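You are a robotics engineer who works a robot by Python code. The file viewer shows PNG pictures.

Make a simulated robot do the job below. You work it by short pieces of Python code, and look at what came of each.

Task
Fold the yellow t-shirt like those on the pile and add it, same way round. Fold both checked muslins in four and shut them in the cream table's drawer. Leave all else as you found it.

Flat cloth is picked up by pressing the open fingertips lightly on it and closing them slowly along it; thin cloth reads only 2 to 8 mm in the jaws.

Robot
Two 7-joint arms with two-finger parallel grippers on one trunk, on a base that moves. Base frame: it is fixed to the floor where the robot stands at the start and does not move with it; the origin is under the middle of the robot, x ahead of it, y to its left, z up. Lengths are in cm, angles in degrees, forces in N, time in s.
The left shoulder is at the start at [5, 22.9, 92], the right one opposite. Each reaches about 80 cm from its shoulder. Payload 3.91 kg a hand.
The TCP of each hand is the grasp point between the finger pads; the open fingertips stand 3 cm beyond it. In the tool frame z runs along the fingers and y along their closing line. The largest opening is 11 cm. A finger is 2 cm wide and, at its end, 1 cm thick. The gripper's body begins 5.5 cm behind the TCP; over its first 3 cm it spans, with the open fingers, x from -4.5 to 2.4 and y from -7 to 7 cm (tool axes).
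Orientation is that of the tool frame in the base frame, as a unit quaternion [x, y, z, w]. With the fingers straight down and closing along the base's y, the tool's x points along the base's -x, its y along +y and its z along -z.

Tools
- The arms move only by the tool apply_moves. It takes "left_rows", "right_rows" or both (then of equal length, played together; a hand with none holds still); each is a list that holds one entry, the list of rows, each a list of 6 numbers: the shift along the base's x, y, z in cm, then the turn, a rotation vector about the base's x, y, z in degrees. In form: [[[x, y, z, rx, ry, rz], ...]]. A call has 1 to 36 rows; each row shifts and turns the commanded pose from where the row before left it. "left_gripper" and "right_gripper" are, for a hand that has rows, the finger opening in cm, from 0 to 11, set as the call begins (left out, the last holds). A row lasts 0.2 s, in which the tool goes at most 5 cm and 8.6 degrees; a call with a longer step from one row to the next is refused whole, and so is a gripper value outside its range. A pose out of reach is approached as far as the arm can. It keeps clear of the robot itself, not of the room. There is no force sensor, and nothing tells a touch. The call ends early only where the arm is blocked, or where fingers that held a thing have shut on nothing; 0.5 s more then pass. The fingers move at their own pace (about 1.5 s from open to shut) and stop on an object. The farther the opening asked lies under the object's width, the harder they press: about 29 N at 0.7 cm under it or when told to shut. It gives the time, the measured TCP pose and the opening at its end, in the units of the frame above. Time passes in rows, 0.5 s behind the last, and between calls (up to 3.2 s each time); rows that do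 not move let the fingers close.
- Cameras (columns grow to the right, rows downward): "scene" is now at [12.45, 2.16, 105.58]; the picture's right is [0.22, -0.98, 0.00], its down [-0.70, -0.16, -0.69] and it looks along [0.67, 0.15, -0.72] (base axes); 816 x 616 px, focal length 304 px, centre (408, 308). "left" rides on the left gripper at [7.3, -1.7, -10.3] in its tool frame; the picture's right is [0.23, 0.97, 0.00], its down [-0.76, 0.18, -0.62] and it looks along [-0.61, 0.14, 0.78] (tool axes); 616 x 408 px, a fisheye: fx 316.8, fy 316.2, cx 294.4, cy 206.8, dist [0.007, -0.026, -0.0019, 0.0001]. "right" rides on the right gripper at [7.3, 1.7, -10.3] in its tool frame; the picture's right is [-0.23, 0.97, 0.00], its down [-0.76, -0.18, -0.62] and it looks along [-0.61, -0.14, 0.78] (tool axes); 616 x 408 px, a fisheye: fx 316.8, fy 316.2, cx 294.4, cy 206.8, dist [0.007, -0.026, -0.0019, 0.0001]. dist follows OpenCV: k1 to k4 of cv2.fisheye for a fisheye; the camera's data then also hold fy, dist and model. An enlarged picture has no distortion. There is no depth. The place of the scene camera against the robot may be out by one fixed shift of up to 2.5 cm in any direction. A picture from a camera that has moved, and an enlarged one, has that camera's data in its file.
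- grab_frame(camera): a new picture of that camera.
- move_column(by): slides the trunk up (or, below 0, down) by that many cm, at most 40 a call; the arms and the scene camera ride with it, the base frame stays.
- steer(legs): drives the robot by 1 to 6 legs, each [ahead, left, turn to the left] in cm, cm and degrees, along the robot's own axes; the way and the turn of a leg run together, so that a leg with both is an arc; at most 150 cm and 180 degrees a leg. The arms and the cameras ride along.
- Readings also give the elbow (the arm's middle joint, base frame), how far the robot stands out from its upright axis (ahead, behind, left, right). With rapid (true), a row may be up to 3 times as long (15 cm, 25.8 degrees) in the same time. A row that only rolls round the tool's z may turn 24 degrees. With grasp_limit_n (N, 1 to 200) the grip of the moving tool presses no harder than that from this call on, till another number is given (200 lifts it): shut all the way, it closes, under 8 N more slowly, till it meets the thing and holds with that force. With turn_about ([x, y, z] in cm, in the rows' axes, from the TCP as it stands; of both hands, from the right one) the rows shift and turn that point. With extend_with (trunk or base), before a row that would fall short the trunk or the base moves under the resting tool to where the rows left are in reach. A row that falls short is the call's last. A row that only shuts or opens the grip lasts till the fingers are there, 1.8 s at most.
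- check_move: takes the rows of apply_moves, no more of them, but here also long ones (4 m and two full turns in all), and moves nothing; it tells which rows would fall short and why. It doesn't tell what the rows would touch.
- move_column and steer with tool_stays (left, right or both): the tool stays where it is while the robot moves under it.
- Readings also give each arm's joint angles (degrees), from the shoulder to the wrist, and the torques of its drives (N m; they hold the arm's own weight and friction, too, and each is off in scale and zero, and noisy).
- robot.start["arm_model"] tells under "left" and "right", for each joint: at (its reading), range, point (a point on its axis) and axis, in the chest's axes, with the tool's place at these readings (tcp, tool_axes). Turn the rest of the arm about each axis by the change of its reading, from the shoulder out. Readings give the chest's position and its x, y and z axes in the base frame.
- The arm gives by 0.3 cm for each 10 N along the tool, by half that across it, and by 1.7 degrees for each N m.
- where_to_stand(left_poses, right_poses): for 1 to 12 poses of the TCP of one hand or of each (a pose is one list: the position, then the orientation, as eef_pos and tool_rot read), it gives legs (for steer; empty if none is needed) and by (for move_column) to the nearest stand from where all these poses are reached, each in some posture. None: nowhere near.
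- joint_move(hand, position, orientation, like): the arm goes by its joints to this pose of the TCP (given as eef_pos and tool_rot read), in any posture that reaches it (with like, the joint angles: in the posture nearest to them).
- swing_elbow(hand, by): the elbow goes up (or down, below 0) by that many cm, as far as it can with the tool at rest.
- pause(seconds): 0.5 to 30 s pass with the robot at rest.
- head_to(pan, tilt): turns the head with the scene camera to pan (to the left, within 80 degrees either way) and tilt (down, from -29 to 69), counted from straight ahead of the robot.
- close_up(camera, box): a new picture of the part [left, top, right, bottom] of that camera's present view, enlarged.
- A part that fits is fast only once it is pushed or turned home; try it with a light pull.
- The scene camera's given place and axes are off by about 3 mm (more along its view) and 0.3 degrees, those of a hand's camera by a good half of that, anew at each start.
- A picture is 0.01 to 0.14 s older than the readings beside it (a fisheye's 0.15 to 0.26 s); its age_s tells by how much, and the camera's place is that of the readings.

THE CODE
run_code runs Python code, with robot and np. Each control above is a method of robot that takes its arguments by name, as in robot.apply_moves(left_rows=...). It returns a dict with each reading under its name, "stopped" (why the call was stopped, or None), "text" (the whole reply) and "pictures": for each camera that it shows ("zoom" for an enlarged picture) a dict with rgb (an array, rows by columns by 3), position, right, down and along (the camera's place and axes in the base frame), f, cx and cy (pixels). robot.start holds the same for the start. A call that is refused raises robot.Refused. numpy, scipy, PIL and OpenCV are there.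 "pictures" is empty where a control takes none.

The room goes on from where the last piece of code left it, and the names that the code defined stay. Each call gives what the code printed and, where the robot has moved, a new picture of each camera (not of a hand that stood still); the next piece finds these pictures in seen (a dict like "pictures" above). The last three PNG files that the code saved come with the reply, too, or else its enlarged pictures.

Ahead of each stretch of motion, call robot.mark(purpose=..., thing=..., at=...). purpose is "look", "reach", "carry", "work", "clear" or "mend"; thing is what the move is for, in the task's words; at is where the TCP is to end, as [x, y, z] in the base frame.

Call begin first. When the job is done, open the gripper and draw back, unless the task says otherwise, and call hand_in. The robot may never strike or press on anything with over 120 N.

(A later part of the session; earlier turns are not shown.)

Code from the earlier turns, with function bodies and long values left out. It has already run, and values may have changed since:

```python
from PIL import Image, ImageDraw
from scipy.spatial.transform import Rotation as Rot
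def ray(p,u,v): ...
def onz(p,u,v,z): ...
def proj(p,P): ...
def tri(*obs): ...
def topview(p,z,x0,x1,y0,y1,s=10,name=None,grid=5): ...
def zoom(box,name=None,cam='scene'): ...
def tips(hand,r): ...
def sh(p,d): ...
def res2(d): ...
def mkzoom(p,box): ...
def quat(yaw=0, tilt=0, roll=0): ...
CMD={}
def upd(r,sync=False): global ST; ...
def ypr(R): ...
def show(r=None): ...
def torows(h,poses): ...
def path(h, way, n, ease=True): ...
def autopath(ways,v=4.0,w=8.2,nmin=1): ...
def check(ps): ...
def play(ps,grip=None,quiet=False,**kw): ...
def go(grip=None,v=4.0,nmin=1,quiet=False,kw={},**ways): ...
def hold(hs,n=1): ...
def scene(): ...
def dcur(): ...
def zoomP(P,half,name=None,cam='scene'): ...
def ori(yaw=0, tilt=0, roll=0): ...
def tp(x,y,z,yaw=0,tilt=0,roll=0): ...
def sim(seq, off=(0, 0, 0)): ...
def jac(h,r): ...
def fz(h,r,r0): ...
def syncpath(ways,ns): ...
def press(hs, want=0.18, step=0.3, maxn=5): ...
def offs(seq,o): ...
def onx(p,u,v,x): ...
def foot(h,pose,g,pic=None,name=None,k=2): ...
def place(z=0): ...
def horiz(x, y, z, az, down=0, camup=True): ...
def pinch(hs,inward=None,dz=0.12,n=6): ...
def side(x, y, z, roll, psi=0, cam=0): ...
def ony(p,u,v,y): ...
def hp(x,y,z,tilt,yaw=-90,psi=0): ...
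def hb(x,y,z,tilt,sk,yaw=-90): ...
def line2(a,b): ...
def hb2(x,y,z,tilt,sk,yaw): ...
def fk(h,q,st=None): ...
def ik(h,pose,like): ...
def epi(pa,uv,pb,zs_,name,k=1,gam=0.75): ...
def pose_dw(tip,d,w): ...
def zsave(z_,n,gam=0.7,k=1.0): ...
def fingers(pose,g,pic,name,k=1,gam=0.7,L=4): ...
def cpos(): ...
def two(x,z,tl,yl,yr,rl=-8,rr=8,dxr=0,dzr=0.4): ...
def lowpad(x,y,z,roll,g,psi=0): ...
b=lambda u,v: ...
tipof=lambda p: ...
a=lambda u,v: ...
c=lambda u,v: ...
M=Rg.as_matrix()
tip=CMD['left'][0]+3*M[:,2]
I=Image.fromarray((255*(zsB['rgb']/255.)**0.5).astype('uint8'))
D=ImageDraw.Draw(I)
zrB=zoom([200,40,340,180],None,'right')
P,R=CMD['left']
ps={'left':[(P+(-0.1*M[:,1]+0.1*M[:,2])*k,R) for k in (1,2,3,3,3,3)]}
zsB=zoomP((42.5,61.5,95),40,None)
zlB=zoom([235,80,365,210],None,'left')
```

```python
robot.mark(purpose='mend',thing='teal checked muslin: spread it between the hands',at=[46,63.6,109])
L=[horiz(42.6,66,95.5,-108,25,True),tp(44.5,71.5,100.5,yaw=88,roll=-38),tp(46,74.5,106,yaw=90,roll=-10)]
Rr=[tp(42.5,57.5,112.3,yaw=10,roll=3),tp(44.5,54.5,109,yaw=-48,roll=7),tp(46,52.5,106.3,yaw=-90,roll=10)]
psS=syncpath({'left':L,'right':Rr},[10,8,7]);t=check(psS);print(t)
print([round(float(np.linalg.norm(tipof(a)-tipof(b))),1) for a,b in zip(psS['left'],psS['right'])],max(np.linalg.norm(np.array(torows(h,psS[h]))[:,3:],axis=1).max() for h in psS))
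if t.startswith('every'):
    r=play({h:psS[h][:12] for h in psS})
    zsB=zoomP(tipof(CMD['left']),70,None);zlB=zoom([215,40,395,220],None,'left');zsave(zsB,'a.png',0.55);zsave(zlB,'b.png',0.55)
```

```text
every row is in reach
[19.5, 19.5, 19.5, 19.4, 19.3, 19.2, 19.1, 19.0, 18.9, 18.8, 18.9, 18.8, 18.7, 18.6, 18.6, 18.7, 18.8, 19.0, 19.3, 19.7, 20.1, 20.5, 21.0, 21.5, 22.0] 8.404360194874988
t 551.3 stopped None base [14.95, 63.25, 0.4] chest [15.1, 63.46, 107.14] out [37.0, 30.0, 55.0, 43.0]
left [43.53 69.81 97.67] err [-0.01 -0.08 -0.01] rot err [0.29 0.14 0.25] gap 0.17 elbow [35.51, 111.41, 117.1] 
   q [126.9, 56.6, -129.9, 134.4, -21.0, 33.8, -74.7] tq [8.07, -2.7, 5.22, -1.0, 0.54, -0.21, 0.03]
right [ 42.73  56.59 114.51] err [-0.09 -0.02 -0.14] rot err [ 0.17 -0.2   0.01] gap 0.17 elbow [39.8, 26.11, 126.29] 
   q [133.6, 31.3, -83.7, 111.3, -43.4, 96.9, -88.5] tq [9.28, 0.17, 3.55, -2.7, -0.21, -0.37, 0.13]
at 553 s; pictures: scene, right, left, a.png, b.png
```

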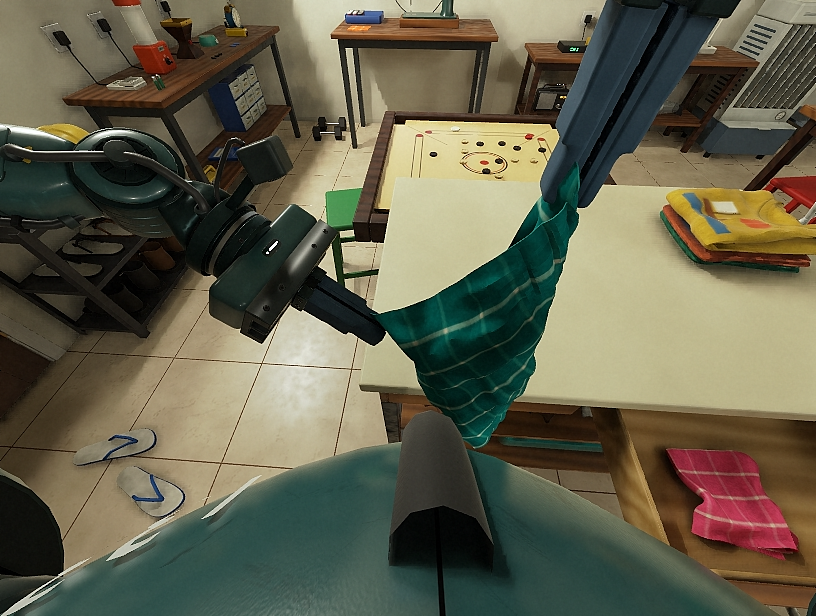

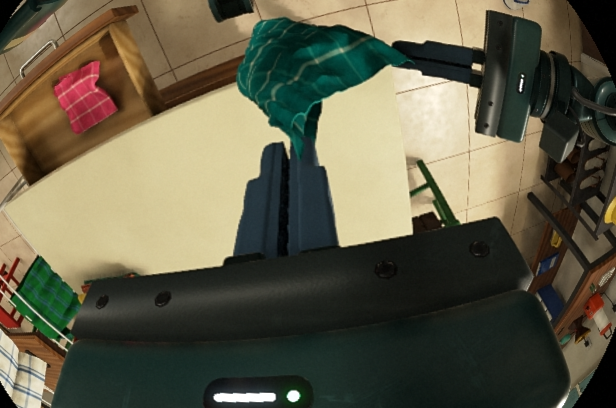

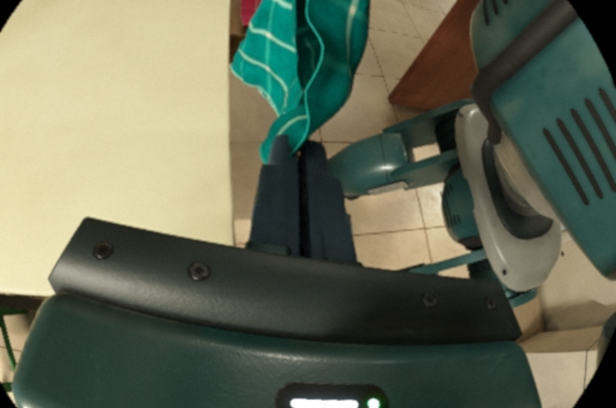

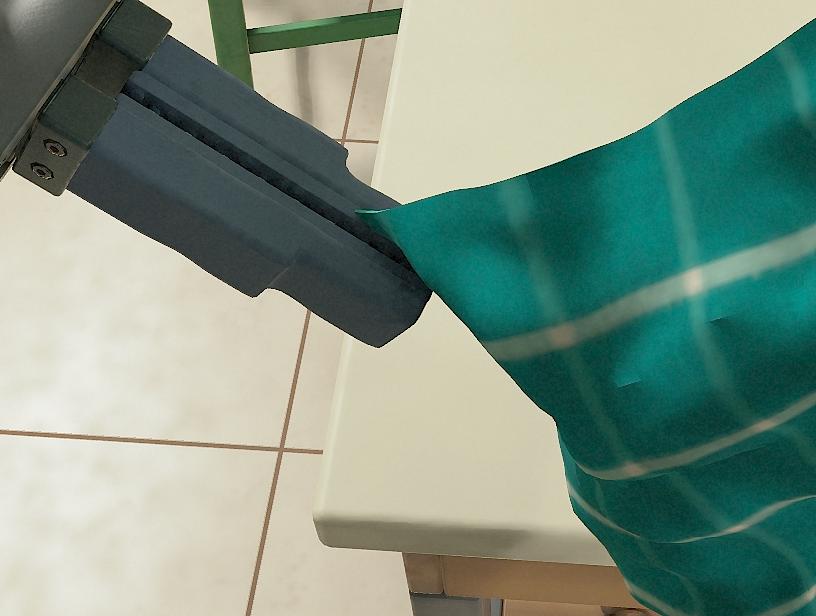

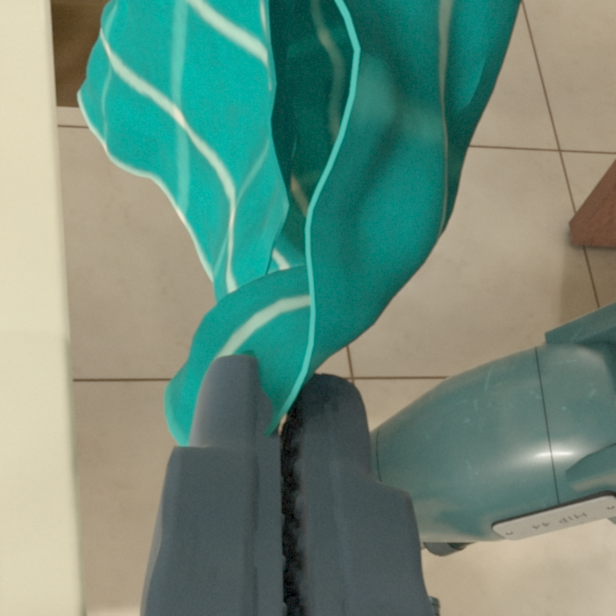

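```python
r=play({h:psS[h][12:] for h in psS})
zs=zoomP((46,63.5,95),170,None);zsave(zs,'a.png',0.6)
zsB=zoomP(tipof(CMD['left']),55,None);zsave(zsB,'b.png',0.55)
zsC=zoomP(tipof(CMD['right']),55,None);zsave(zsC,'c.png',0.55)
```

```text
t 556.2 stopped None base [14.94, 63.24, 0.4] chest [15.09, 63.43, 107.14] out [37.0, 30.0, 48.0, 49.0]
left [ 46.04  74.9  108.97] err [ 0.04 -0.12  0.02] rot err [ 0.18  0.07 -0.09] gap 0.17 elbow [32.7, 105.09, 128.4] 
   q [151.4, 40.4, -116.4, 119.7, -39.2, 76.8, -24.4] tq [7.28, -2.19, 4.45, -4.21, 0.09, -0.13, 0.03]
right [ 45.98  51.9  109.12] err [-0.02 -0.08 -0.13] rot err [ 0.23 -0.32 -0.03] gap 0.17 elbow [34.9, 20.7, 125.9] 
   q [143.0, 43.4, -106.3, 119.9, -44.0, 81.5, -18.8] tq [8.46, -1.83, 3.79, -2.41, -0.17, -0.46, 0.15]
at 558 s; pictures: scene, right, left, a.png, b.png, c.png
```

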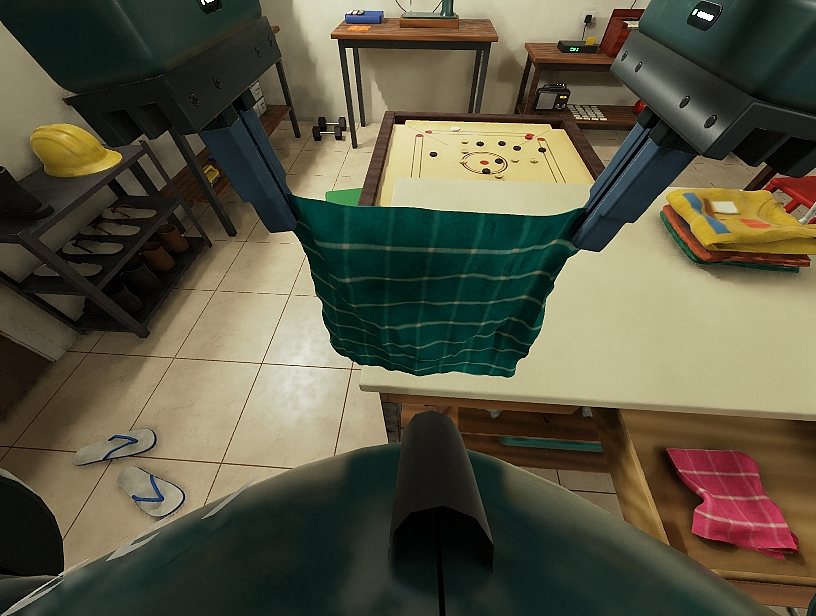

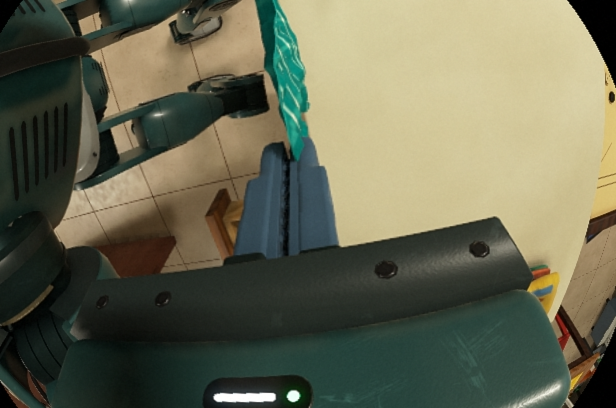

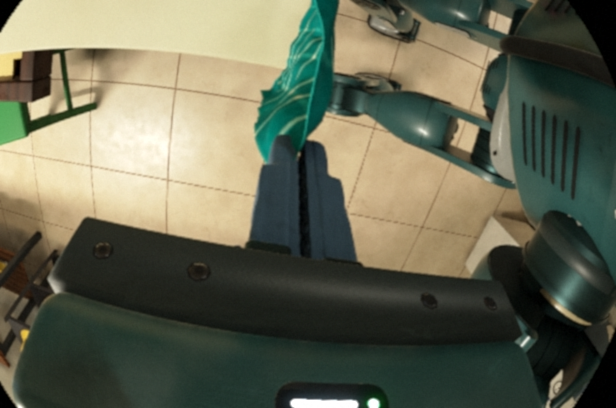

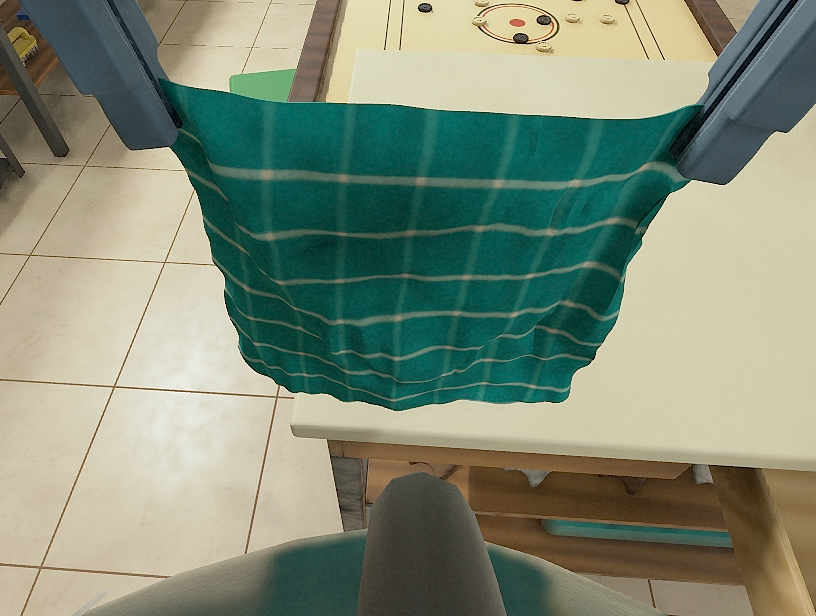

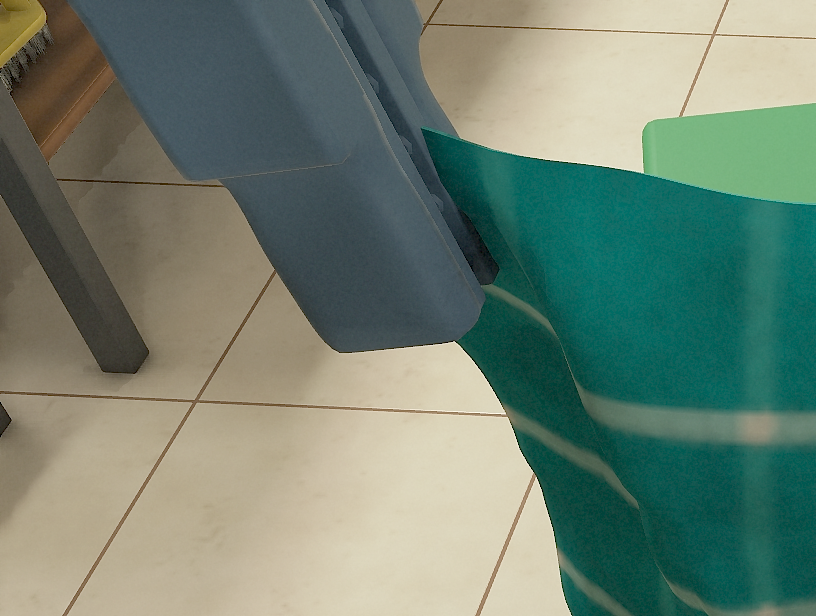

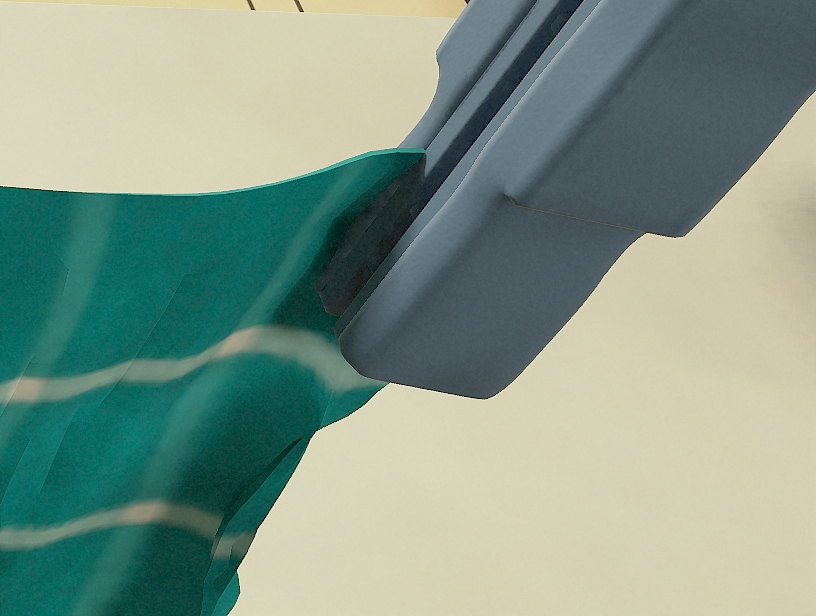

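```python
yl,yr=76.9,52.4
seq=[two(x,z,t,a_,yr) for x,z,t,a_ in [(43,103,0,76.5),(42.6,93.5,-5,yl),(50,86.3,-10,yl),(62,82.5,-10,yl),(73,81.2,-8,yl)]]
ps=autopath({h:[s[h] for s in seq] for h in('left','right')},v=2.8)
t=check(ps);print(len(ps['left']),t)
robot.mark(purpose='work',thing='teal checked muslin: lay it flat',at=[73.4,64.6,84.3])
if t.startswith('every'):
    r=play(ps)
    z=zoomP((60,63,78),110,'a.png')
    topview(z,77.75,42,80,44,82,s=22,name='b.png',grid=2);
```

```text
25 every row is in reach
t 563.2 stopped None base [14.95, 63.25, 0.4] chest [15.1, 63.46, 107.22] out [66.0, 30.0, 37.0, 36.0]
left [73.32 77.01 84.23] err [-0.1  -0.3   0.09] rot err [-0.2   0.06  0.16] gap 0.17 elbow [50.2, 93.32, 110.31] 
   q [97.5, 16.1, -118.4, 52.5, -56.0, 77.2, -61.9] tq [17.76, 2.5, 2.91, -2.69, -0.87, 0.39, 0.07]
right [73.29 52.22 84.45] err [-0.13  0.23 -0.09] rot err [0.07 0.02 0.41] gap 0.17 elbow [50.51, 35.11, 109.89] 
   q [96.8, 13.4, -116.4, 51.1, -57.3, 78.0, -60.2] tq [16.46, 2.34, 1.72, -1.36, -0.85, 0.3, 0.1]
at 564 s; pictures: scene, right, left, a.png, b.png
```

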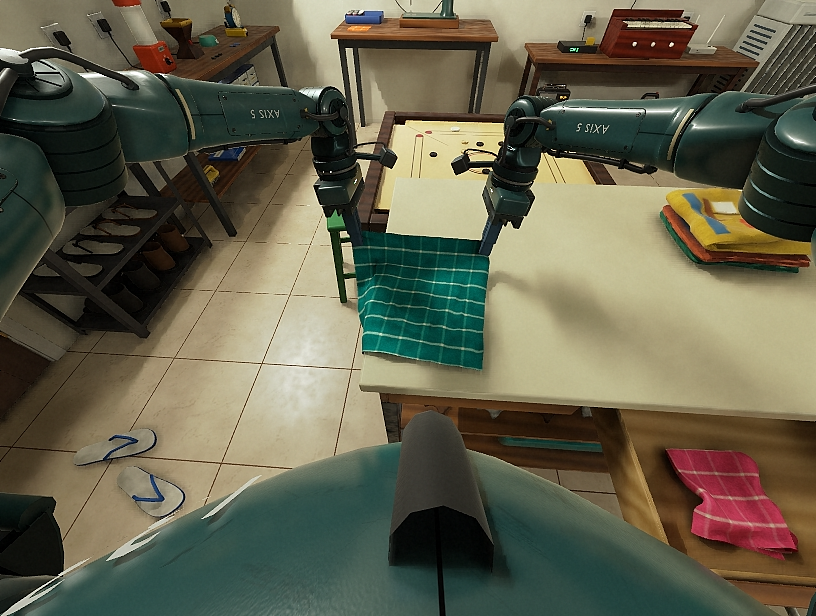

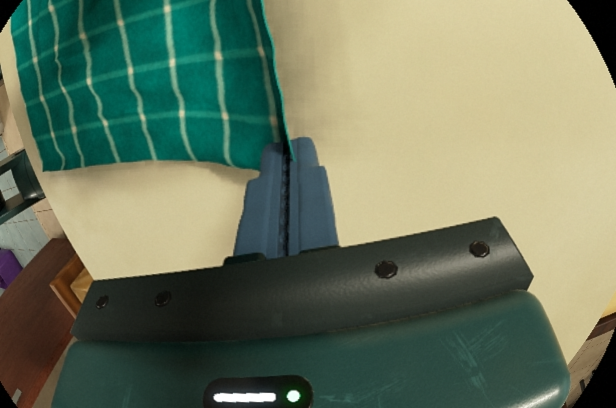

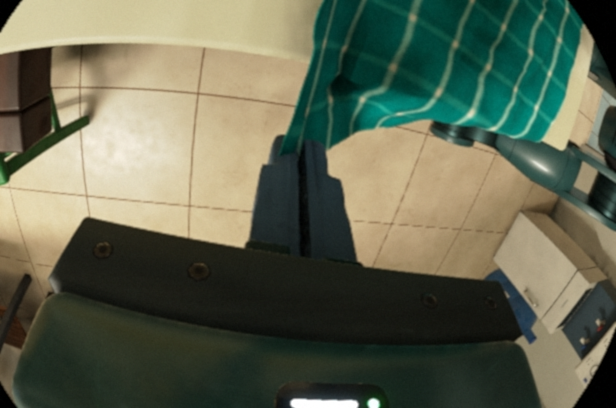

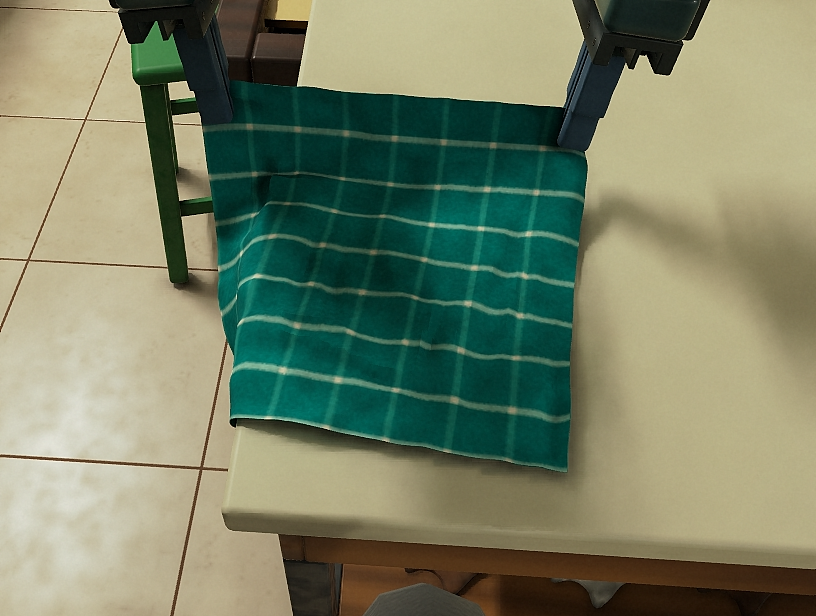

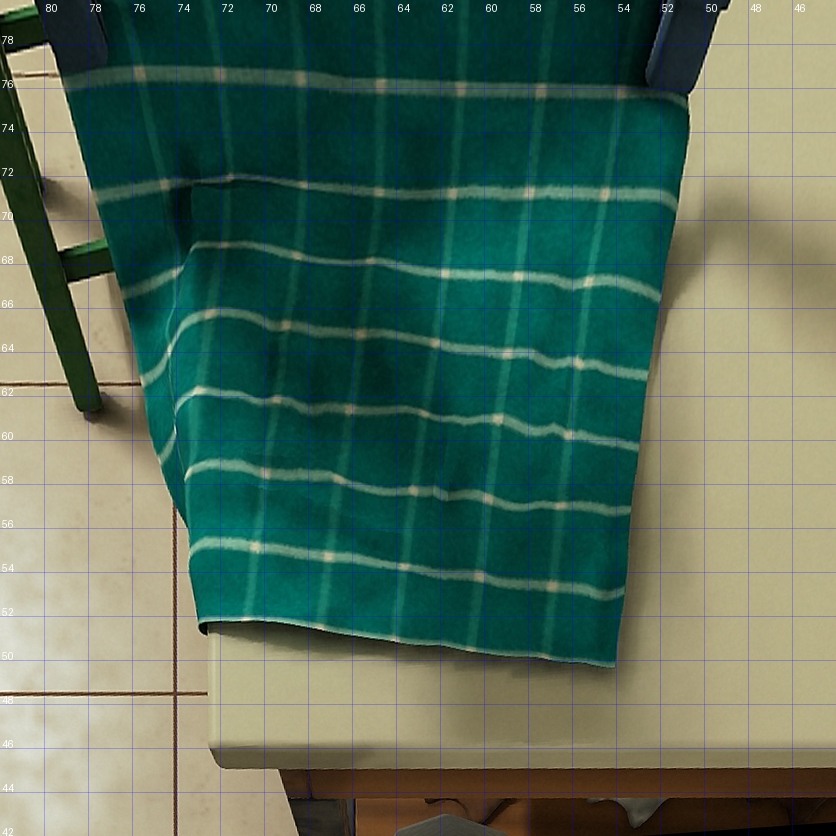

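```python
def tq(x,y,z,yaw,tilt,roll,psi):
    R=Rot.from_euler('z',psi,degrees=True)*ori(yaw,tilt,roll);return (np.array([x,y,z],float)-3*R.as_matrix()[:,2],R)
L=[tq(x,y,z,90,t,-8,p) for x,y,z,t,p in [(71.6,75.9,85,0,-4),(66.5,76.5,87.2,12,-6.5),(59.9,77.3,84.9,24,-6.5),(55.4,77.8,79.7,35,-6.5)]]
Rr=[tq(x,y,z,-90,t,8,p) for x,y,z,t,p in [(70.1,53.2,85.3,0,-4),(63.9,53.9,87.5,12,-6.5),(57.2,54.7,85.2,24,-6.5),(53.0,55.2,80.0,35,-6.5)]]
ps=syncpath({'left':L,'right':Rr},[3,3,4,4])
t=check(ps);print(t)
robot.mark(purpose='work',thing='teal checked muslin: first fold',at=[52.5,66.5,82.3])
if t.startswith('every'):
    r=play(ps)
    z=zoomP((57,65,78),80,'a.png')
    topview(z,77.9,44,72,48,84,s=25,name='b.png',grid=2);
```

```text
every row is in reach
t 567.0 stopped None base [14.95, 63.24, 0.4] chest [15.08, 63.45, 107.09] out [42.0, 30.0, 53.0, 39.0]
left [53.67 78.24 82.18] err [-0.06 -0.09  0.05] rot err [ 0.01 -0.41  0.18] gap 0.17 elbow [41.1, 109.09, 109.49] 
   q [99.5, 50.2, -124.6, 138.7, -146.7, 62.0, 13.6] tq [9.42, -0.42, 5.12, 0.97, -0.56, 0.06, 0.07]
right [51.1  54.98 82.35] err [-0.15 -0.07 -0.08] rot err [-0.03  0.07  0.15] gap 0.17 elbow [48.5, 31.48, 115.81] 
   q [109.5, 19.8, -130.7, 137.5, -138.0, 71.8, 50.8] tq [10.76, 0.9, 3.05, 1.53, -0.5, 0.04, -0.01]
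at 567 s; pictures: scene, right, left, a.png, b.png
```

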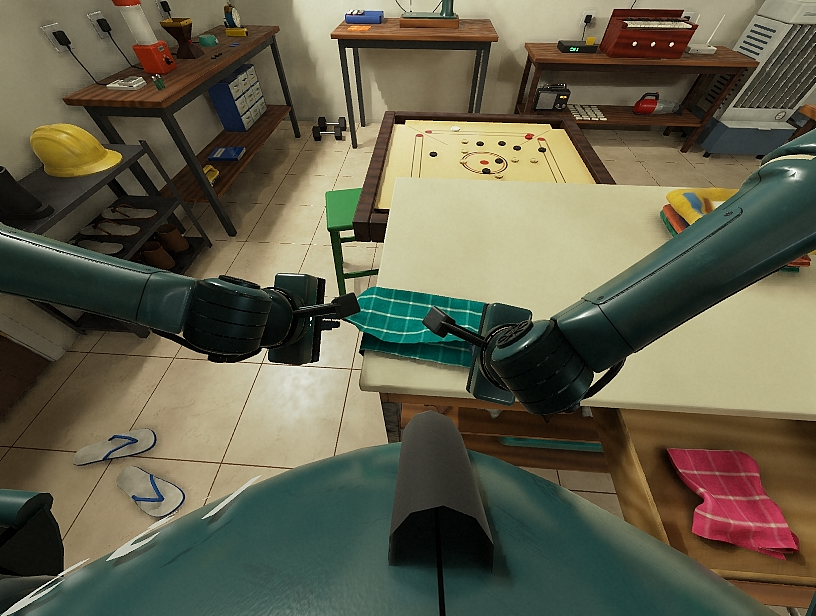

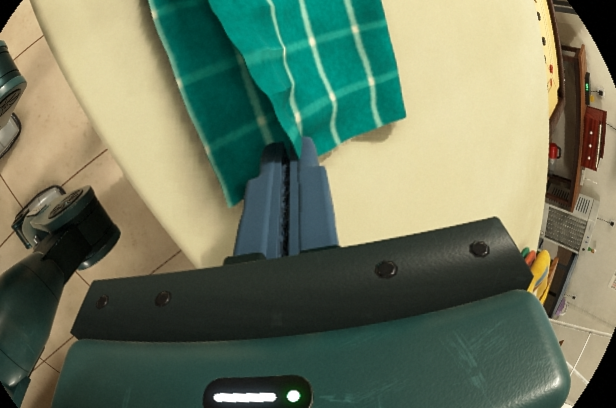

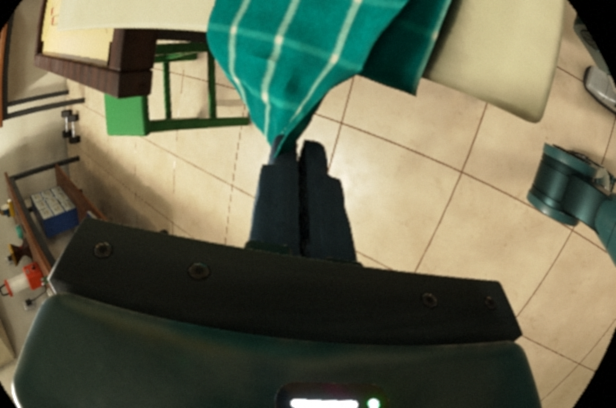

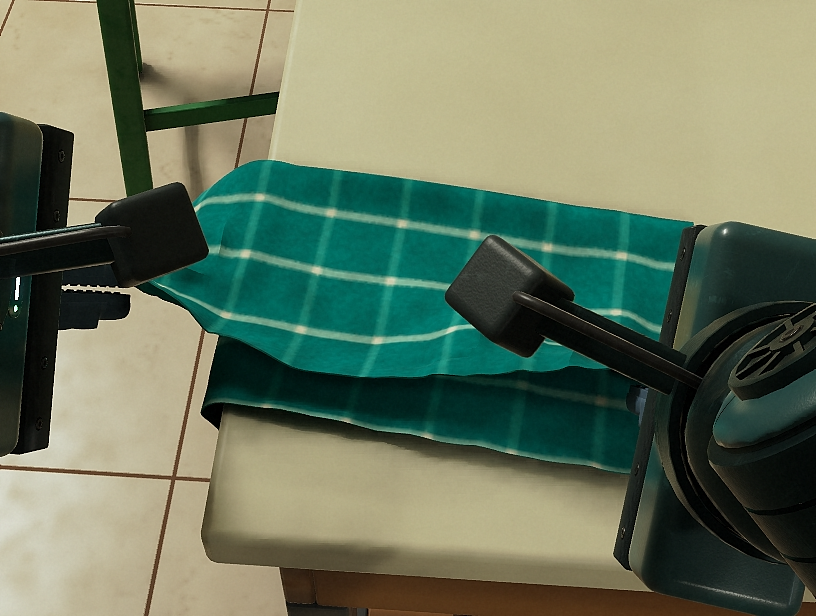

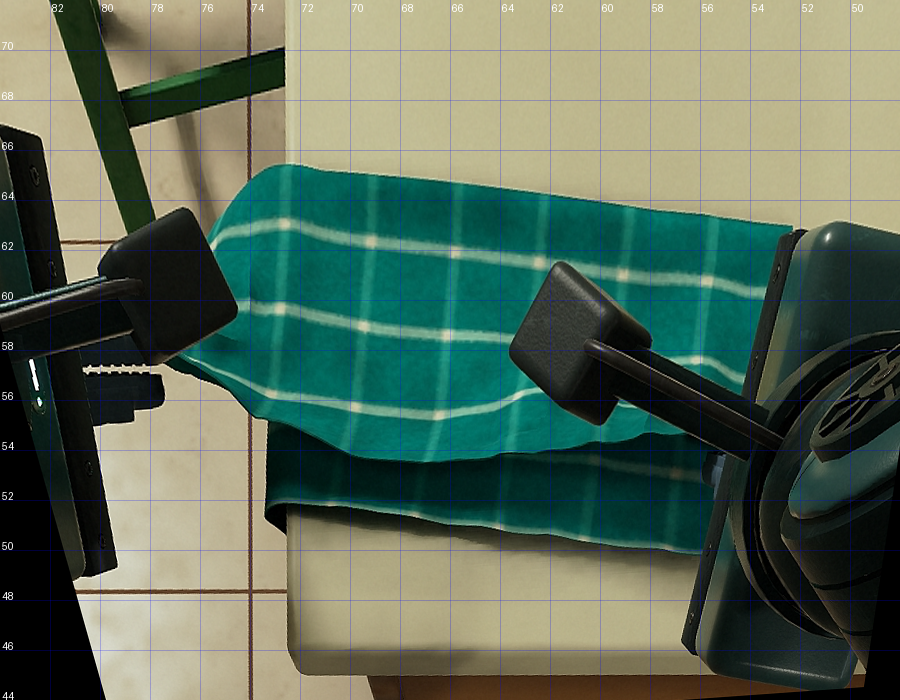

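```python
ps=syncpath({'left':[tq(54.3,77.9,79.4,90,34,-8,-6.5)],'right':[tq(52.1,55.3,79.9,-90,34,8,-6.5)]},[3])
play(ps,quiet=True)
z=zoomP((57,65,78),80,'a.png')
wl=[tq(54.1,77.9,79.4,90,33,-8,-6.5),tq(51.6,79.5,79.8,90,28,-14,-6.5)]
ps=syncpath({'left':wl},[4,3]);t=check(ps);print(t)
robot.mark(purpose='clear',thing='teal checked muslin: let go of the left corner',at=[50.3,80.3,82.4])
if t.startswith('every'):
    r=play(ps,grip={'left':2.6})
    z=zoomP((57,65,78),80,'b.png')
    topview(z,77.9,44,72,48,84,s=25,name='c.png',grid=2);
```

```text
every row is in reach
t 570.0 stopped None base [14.94, 63.25, 0.4] chest [15.08, 63.47, 107.2] out [40.0, 30.0, 56.0, 39.0]
left [50.24 80.21 82.38] err [-0.03 -0.09  0.01] rot err [-0.05  0.    0.29] gap 2.58 elbow [36.09, 112.88, 108.8] 
   q [99.7, 62.0, -123.6, 142.6, -137.3, 54.6, 3.4] tq [8.66, -1.06, 4.97, 1.59, -0.42, -0.21, 0.12]
right [50.33 55.11 82.22] err [-0.06 -0.04 -0.14] rot err [-0.25 -0.37 -0.07] gap 0.17 elbow [48.71, 31.81, 115.61] 
   q [108.8, 19.1, -130.2, 138.3, -137.6, 72.9, 51.7] tq [10.27, 0.01, 2.76, 1.35, -0.52, 0.22, 0.08]
at 571 s; pictures: scene, right, left, a.png, b.png, c.png
```

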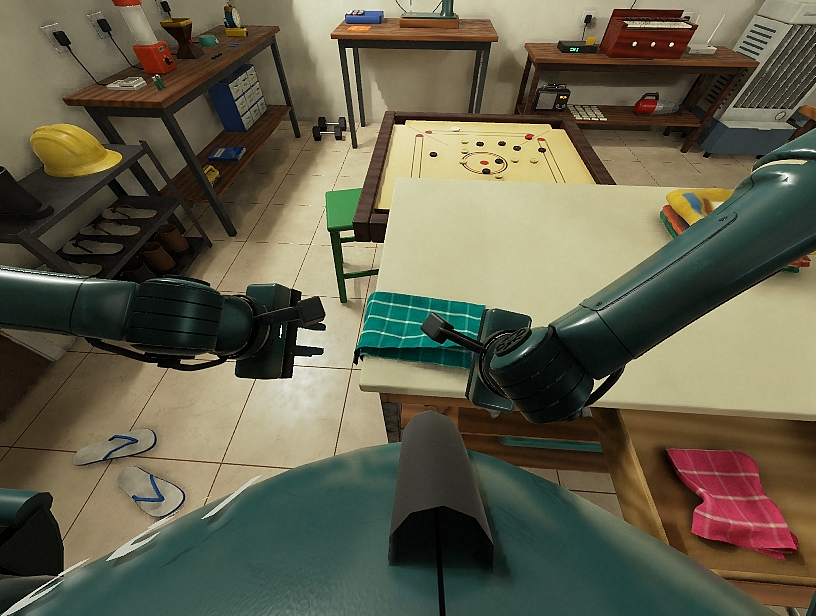

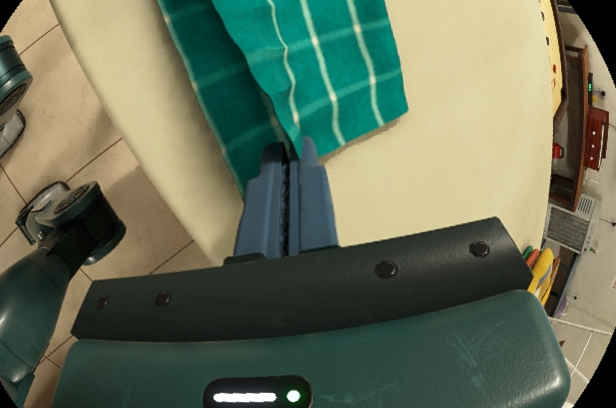

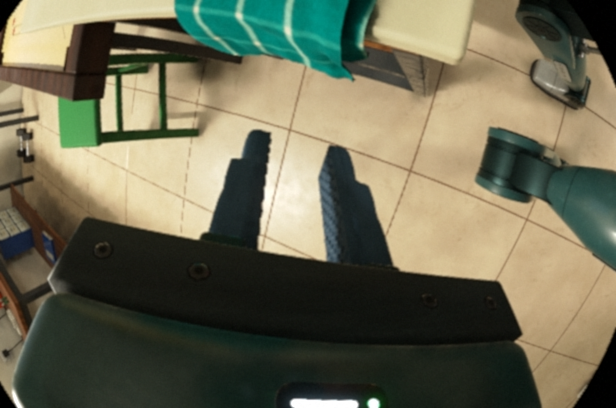

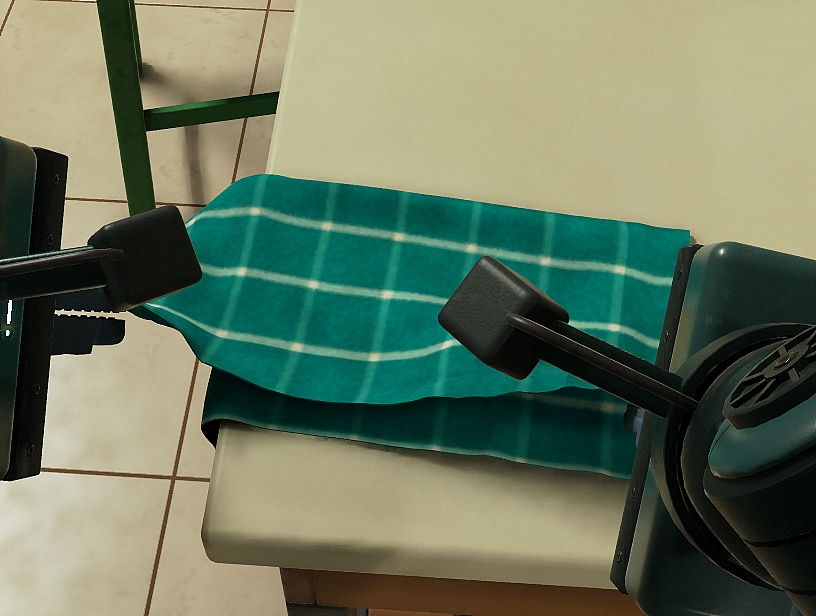

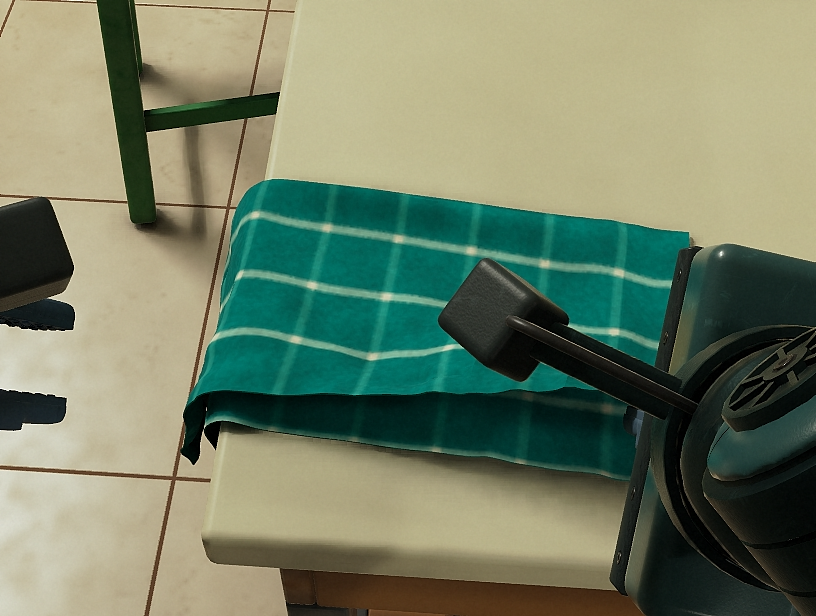

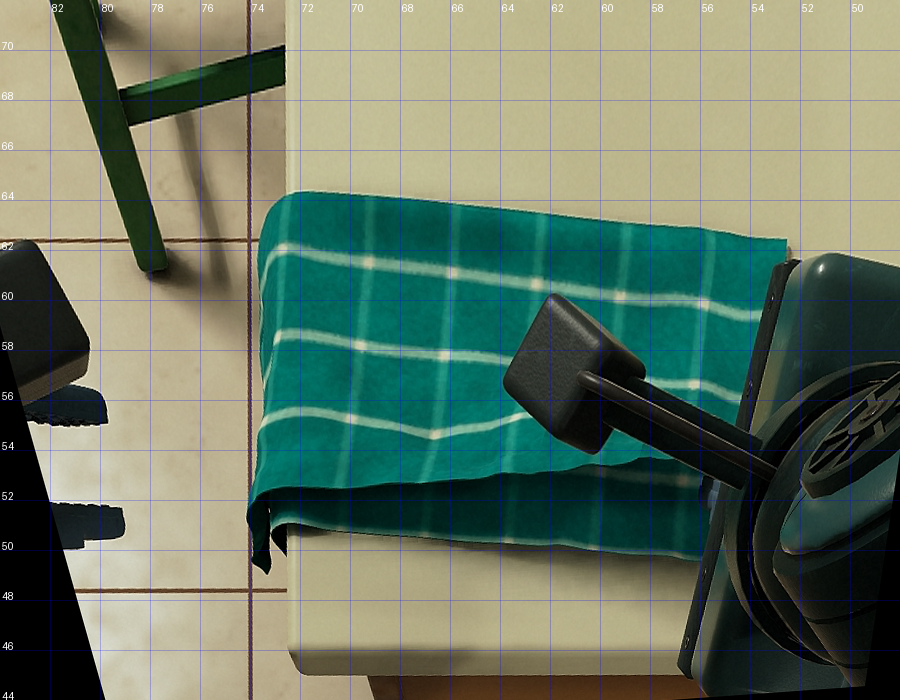

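```python
wr=[tq(51.7,55.3,80.0,-90,34,8,-6.5),tq(49.3,54.2,80.3,-90,28,10,-6.5)]
psA=syncpath({'right':wr},[4,3])
old=dict(CMD);CMD['right']=psA['right'][-1]
wl=[tp(54.5,80,80.5,96,18,-30),side(57,80.5,79.5,-55,0,120),side(58,80.8,77.5,-82,-4,157),side(57.6,80,75.0,-102,-5,180)]
wr2=[tp(49.8,50,82,-88,18,10),tp(51,42,85,-75,10,10),tp(50,35,88,-65,5,10)]
psB=autopath({'left':wl,'right':wr2},v=4);CMD.update(old)
t=check({'left':[CMD['left']]*7+psB['left'],'right':psA['right']+psB['right']});print(len(psB['left']),t)
if t.startswith('every'):
    robot.mark(purpose='clear',thing='teal checked muslin: let go of the right corner',at=[47.9,53.9,82.9])
    r=play(psA,grip={'right':2.6},quiet=True)
    z=zoomP((57,65,78),80,'a.png')
    zr=zoom([160,0,440,280],'b.png','right')
```

```text
21 every row is in reach
at 573 s; pictures: scene, right, a.png, b.png
```

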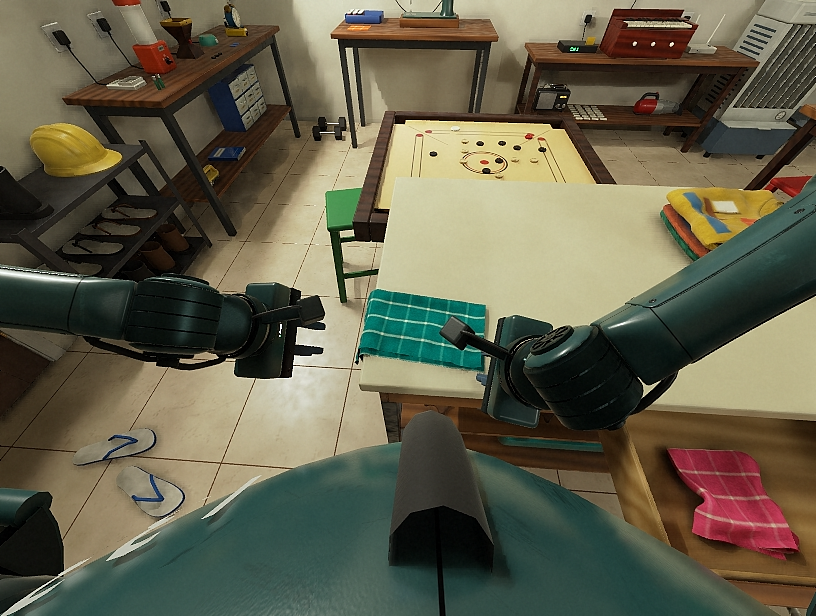

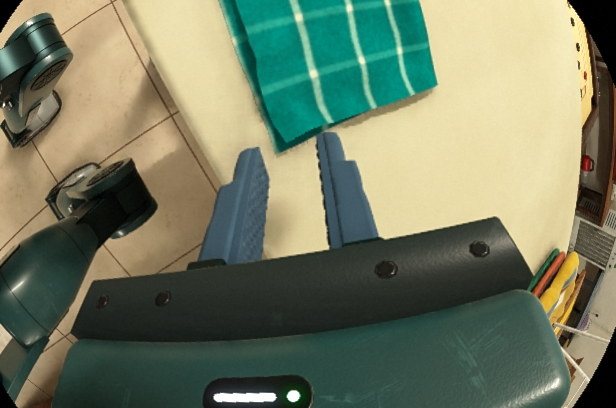

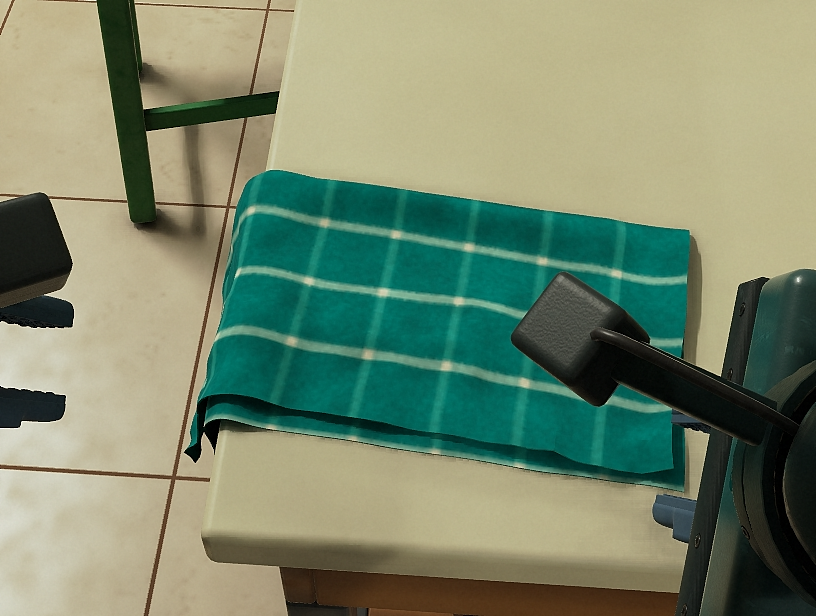

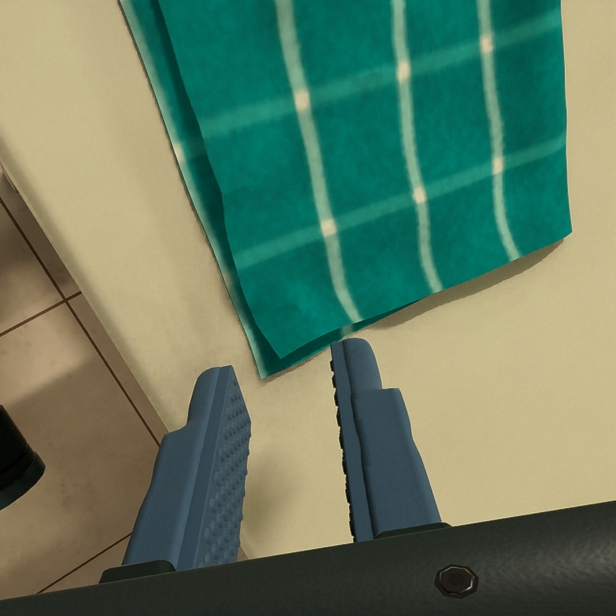

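```python
robot.mark(purpose='reach',thing='teal checked muslin: hanging end for the second fold',at=[57.9,82.9,74.4])
r=play(psB,grip={'left':10.6})
z=zoomP([57,66,77],75,'a.png')
topview(z,77.9,44,72,44,84,25,'b.png',grid=2)
zl=zoom([130,0,430,300],None,'left');zsave(zl,'c.png',0.65,1.3)
```

```text
t 577.9 stopped None base [14.95, 63.25, 0.4] chest [15.09, 63.46, 107.25] out [54.0, 30.0, 49.0, 60.0]
left [57.84 82.87 74.43] err [-0.02 -0.05  0.05] rot err [0.22 0.04 0.02] gap 10.64 elbow [39.2, 105.8, 92.38] 
   q [53.3, 42.3, -103.3, 55.4, 14.3, 89.9, -47.8] tq [12.0, 3.88, 4.18, 1.19, 0.63, 0.58, -0.02]
right [49.69 34.4  90.9 ] err [-0.05 -0.08 -0.04] rot err [ 0.37 -0.11 -0.02] gap 2.58 elbow [26.2, 10.19, 110.0] 
   q [122.9, 80.8, -120.2, 129.6, -81.4, 77.6, -67.5] tq [6.29, -5.0, 4.22, 0.84, -0.04, -0.36, 0.12]
at 578 s; pictures: scene, right, left, a.png, b.png, c.png
```

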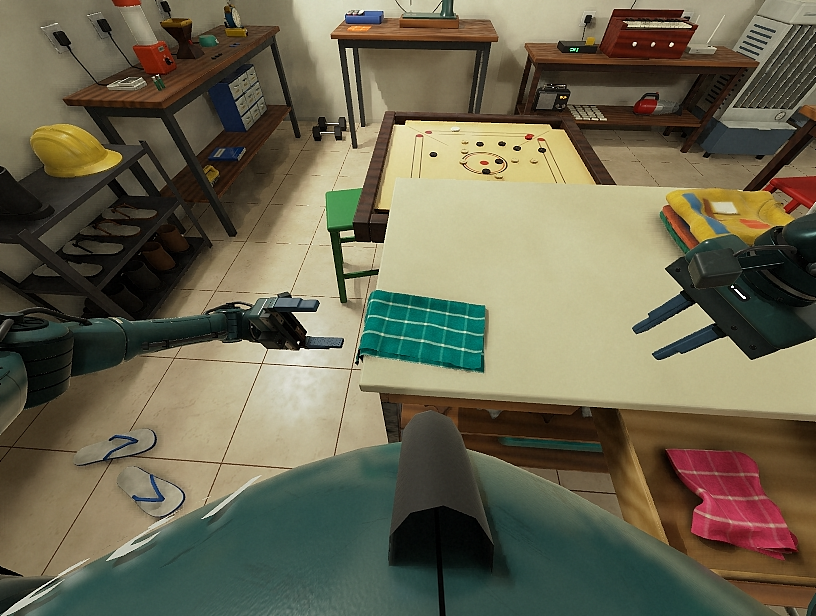

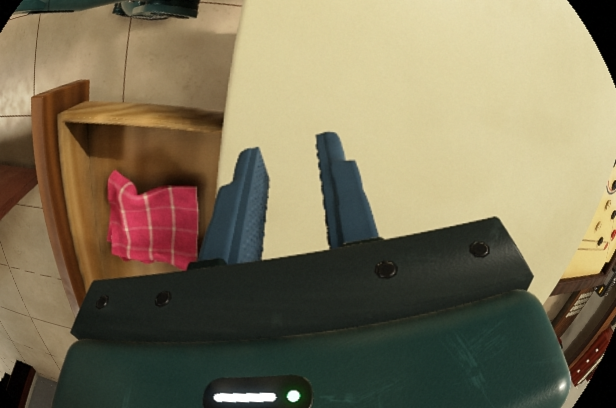

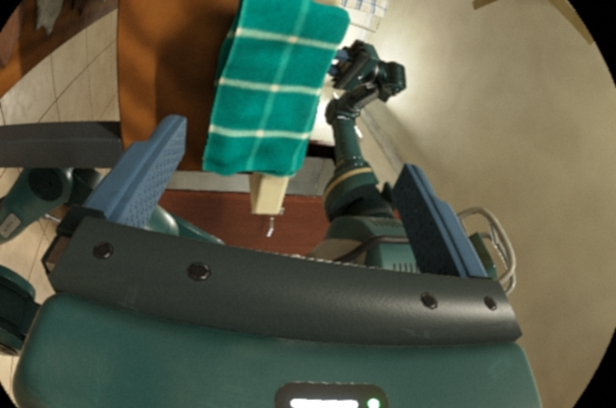

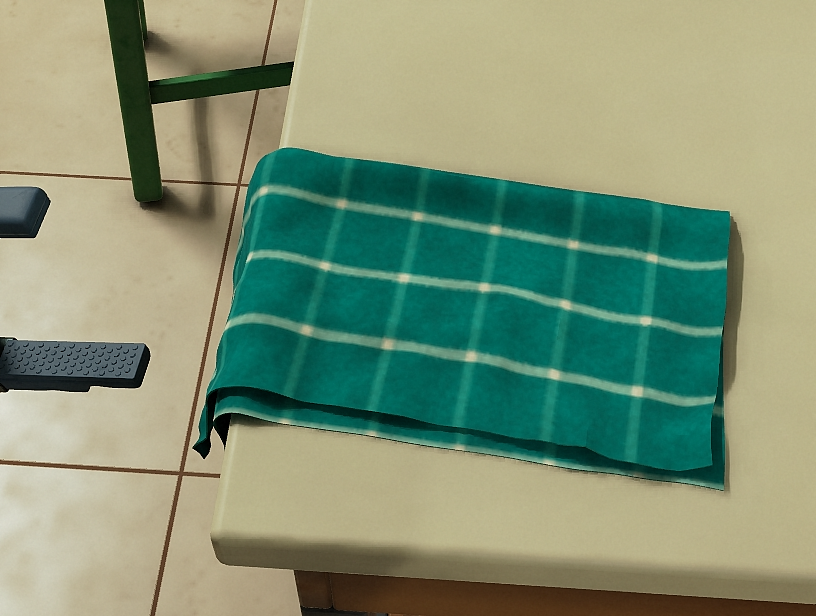

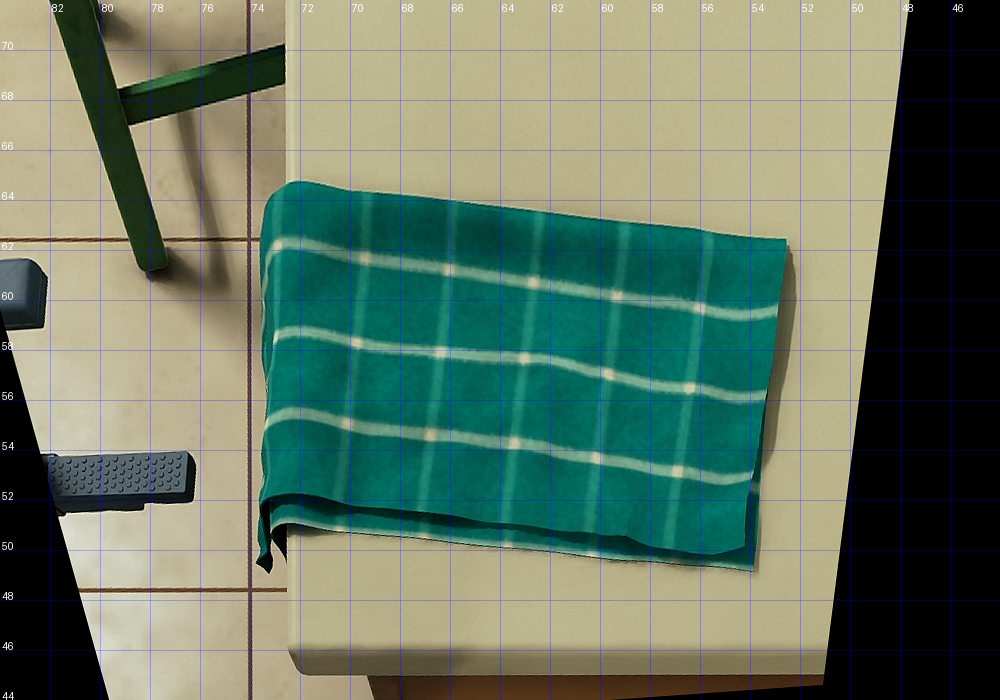

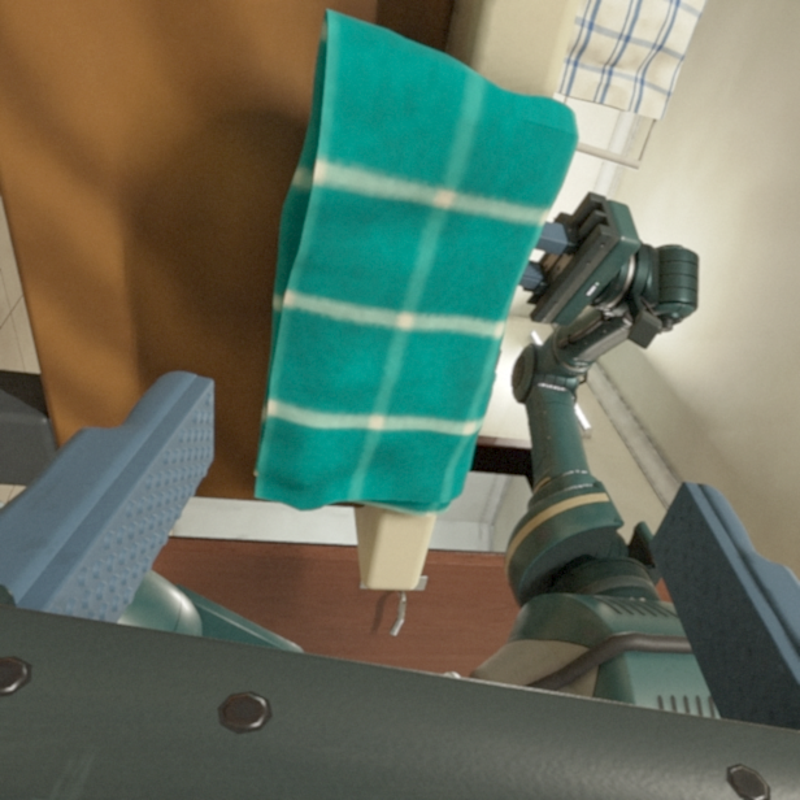

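```python
zl0=zl;c=lambda u,v:(zl0,u/1.3,v/1.3)
print('near corner',tri((z,205,458),c(257,496)))
for nm,uv in [('far',(329,11)),('s1',(315,173)),('s1b',(298,178)),('s2',(284,298)),('s2b',(275,303)),('s3',(267,408)),('near',(257,496))]:
    print(nm,[np.round(ony(*c(*uv),y),1) for y in (72.5,73.5,74.5)])
```

```text
near corner (array([52.45, 74.84, 70.86]), [0.17, 0.17])
far [array([64.4, 72.5, 71.8]), array([64.5, 73.5, 71.7]), array([64.6, 74.5, 71.7])]
s1 [array([61.2, 72.5, 71.8]), array([61.4, 73.5, 71.8]), array([61.7, 74.5, 71.7])]
s1b [array([61. , 72.5, 71.4]), array([61.2, 73.5, 71.4]), array([61.5, 74.5, 71.3])]
s2 [array([57.8, 72.5, 71.3]), array([58.2, 73.5, 71.2]), array([58.6, 74.5, 71.2])]
s2b [array([57.6, 72.5, 71. ]), array([58. , 73.5, 71. ]), array([58.5, 74.5, 71. ])]
s3 [array([54.1, 72.5, 71. ]), array([54.7, 73.5, 71. ]), array([55.3, 74.5, 71. ])]
near [array([50.4, 72.5, 70.8]), array([51.2, 73.5, 70.8]), array([52. , 74.5, 70.8])]
at 578 s; pictures: none, as the robot has not moved
```

```python
robot.mark(purpose='reach',thing='teal checked muslin: scoop the hanging end',at=[58.6,79.3,78.2])
g=10.6;psi=-5
ps=syncpath({'left':[lowpad(58.2,74.8,69.7,-102,g,psi),lowpad(58.0,71.5,70.0,-102,g,psi)]},[2,3])
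r=play(ps,quiet=True)
zA=zoom([130,0,390,260],None,'left');zsave(zA,'a.png',0.6)
ps=syncpath({'left':[lowpad(58.0,71.6,71.2,-102,g,psi),lowpad(58.1,72.9,71.9,-102,g,psi),lowpad(58.25,74.4,73.0,-102,g,psi),lowpad(58.35,75.5,74.5,-102,g,psi)]},[2,2,2,2])
r=play(ps)
zB=zoom([130,0,390,260],None,'left');zsave(zB,'b.png',0.6)
z2=zoomP([57,73,76],42,'c.png')
```

```text
t 581.5 stopped None base [14.94, 63.25, 0.4] chest [15.09, 63.45, 107.25] out [55.0, 30.0, 50.0, 60.0]
left [58.69 79.37 79.1 ] err [-0.01 -0.15  0.04] rot err [0.31 0.03 0.03] gap 10.64 elbow [39.51, 107.19, 94.79] 
   q [58.4, 45.8, -102.2, 68.5, 14.2, 79.9, -44.8] tq [12.4, 3.54, 5.15, 1.66, 0.64, 0.57, 0.0]
right [49.67 34.42 90.87] err [-0.07 -0.06 -0.07] rot err [ 0.27 -0.05 -0.02] gap 2.58 elbow [26.31, 10.3, 109.99] 
   q [122.9, 80.7, -120.2, 129.7, -81.4, 77.6, -67.4] tq [7.13, -4.32, 4.32, 0.35, -0.06, -0.41, -0.04]
at 582 s; pictures: scene, left, a.png, b.png, c.png
```

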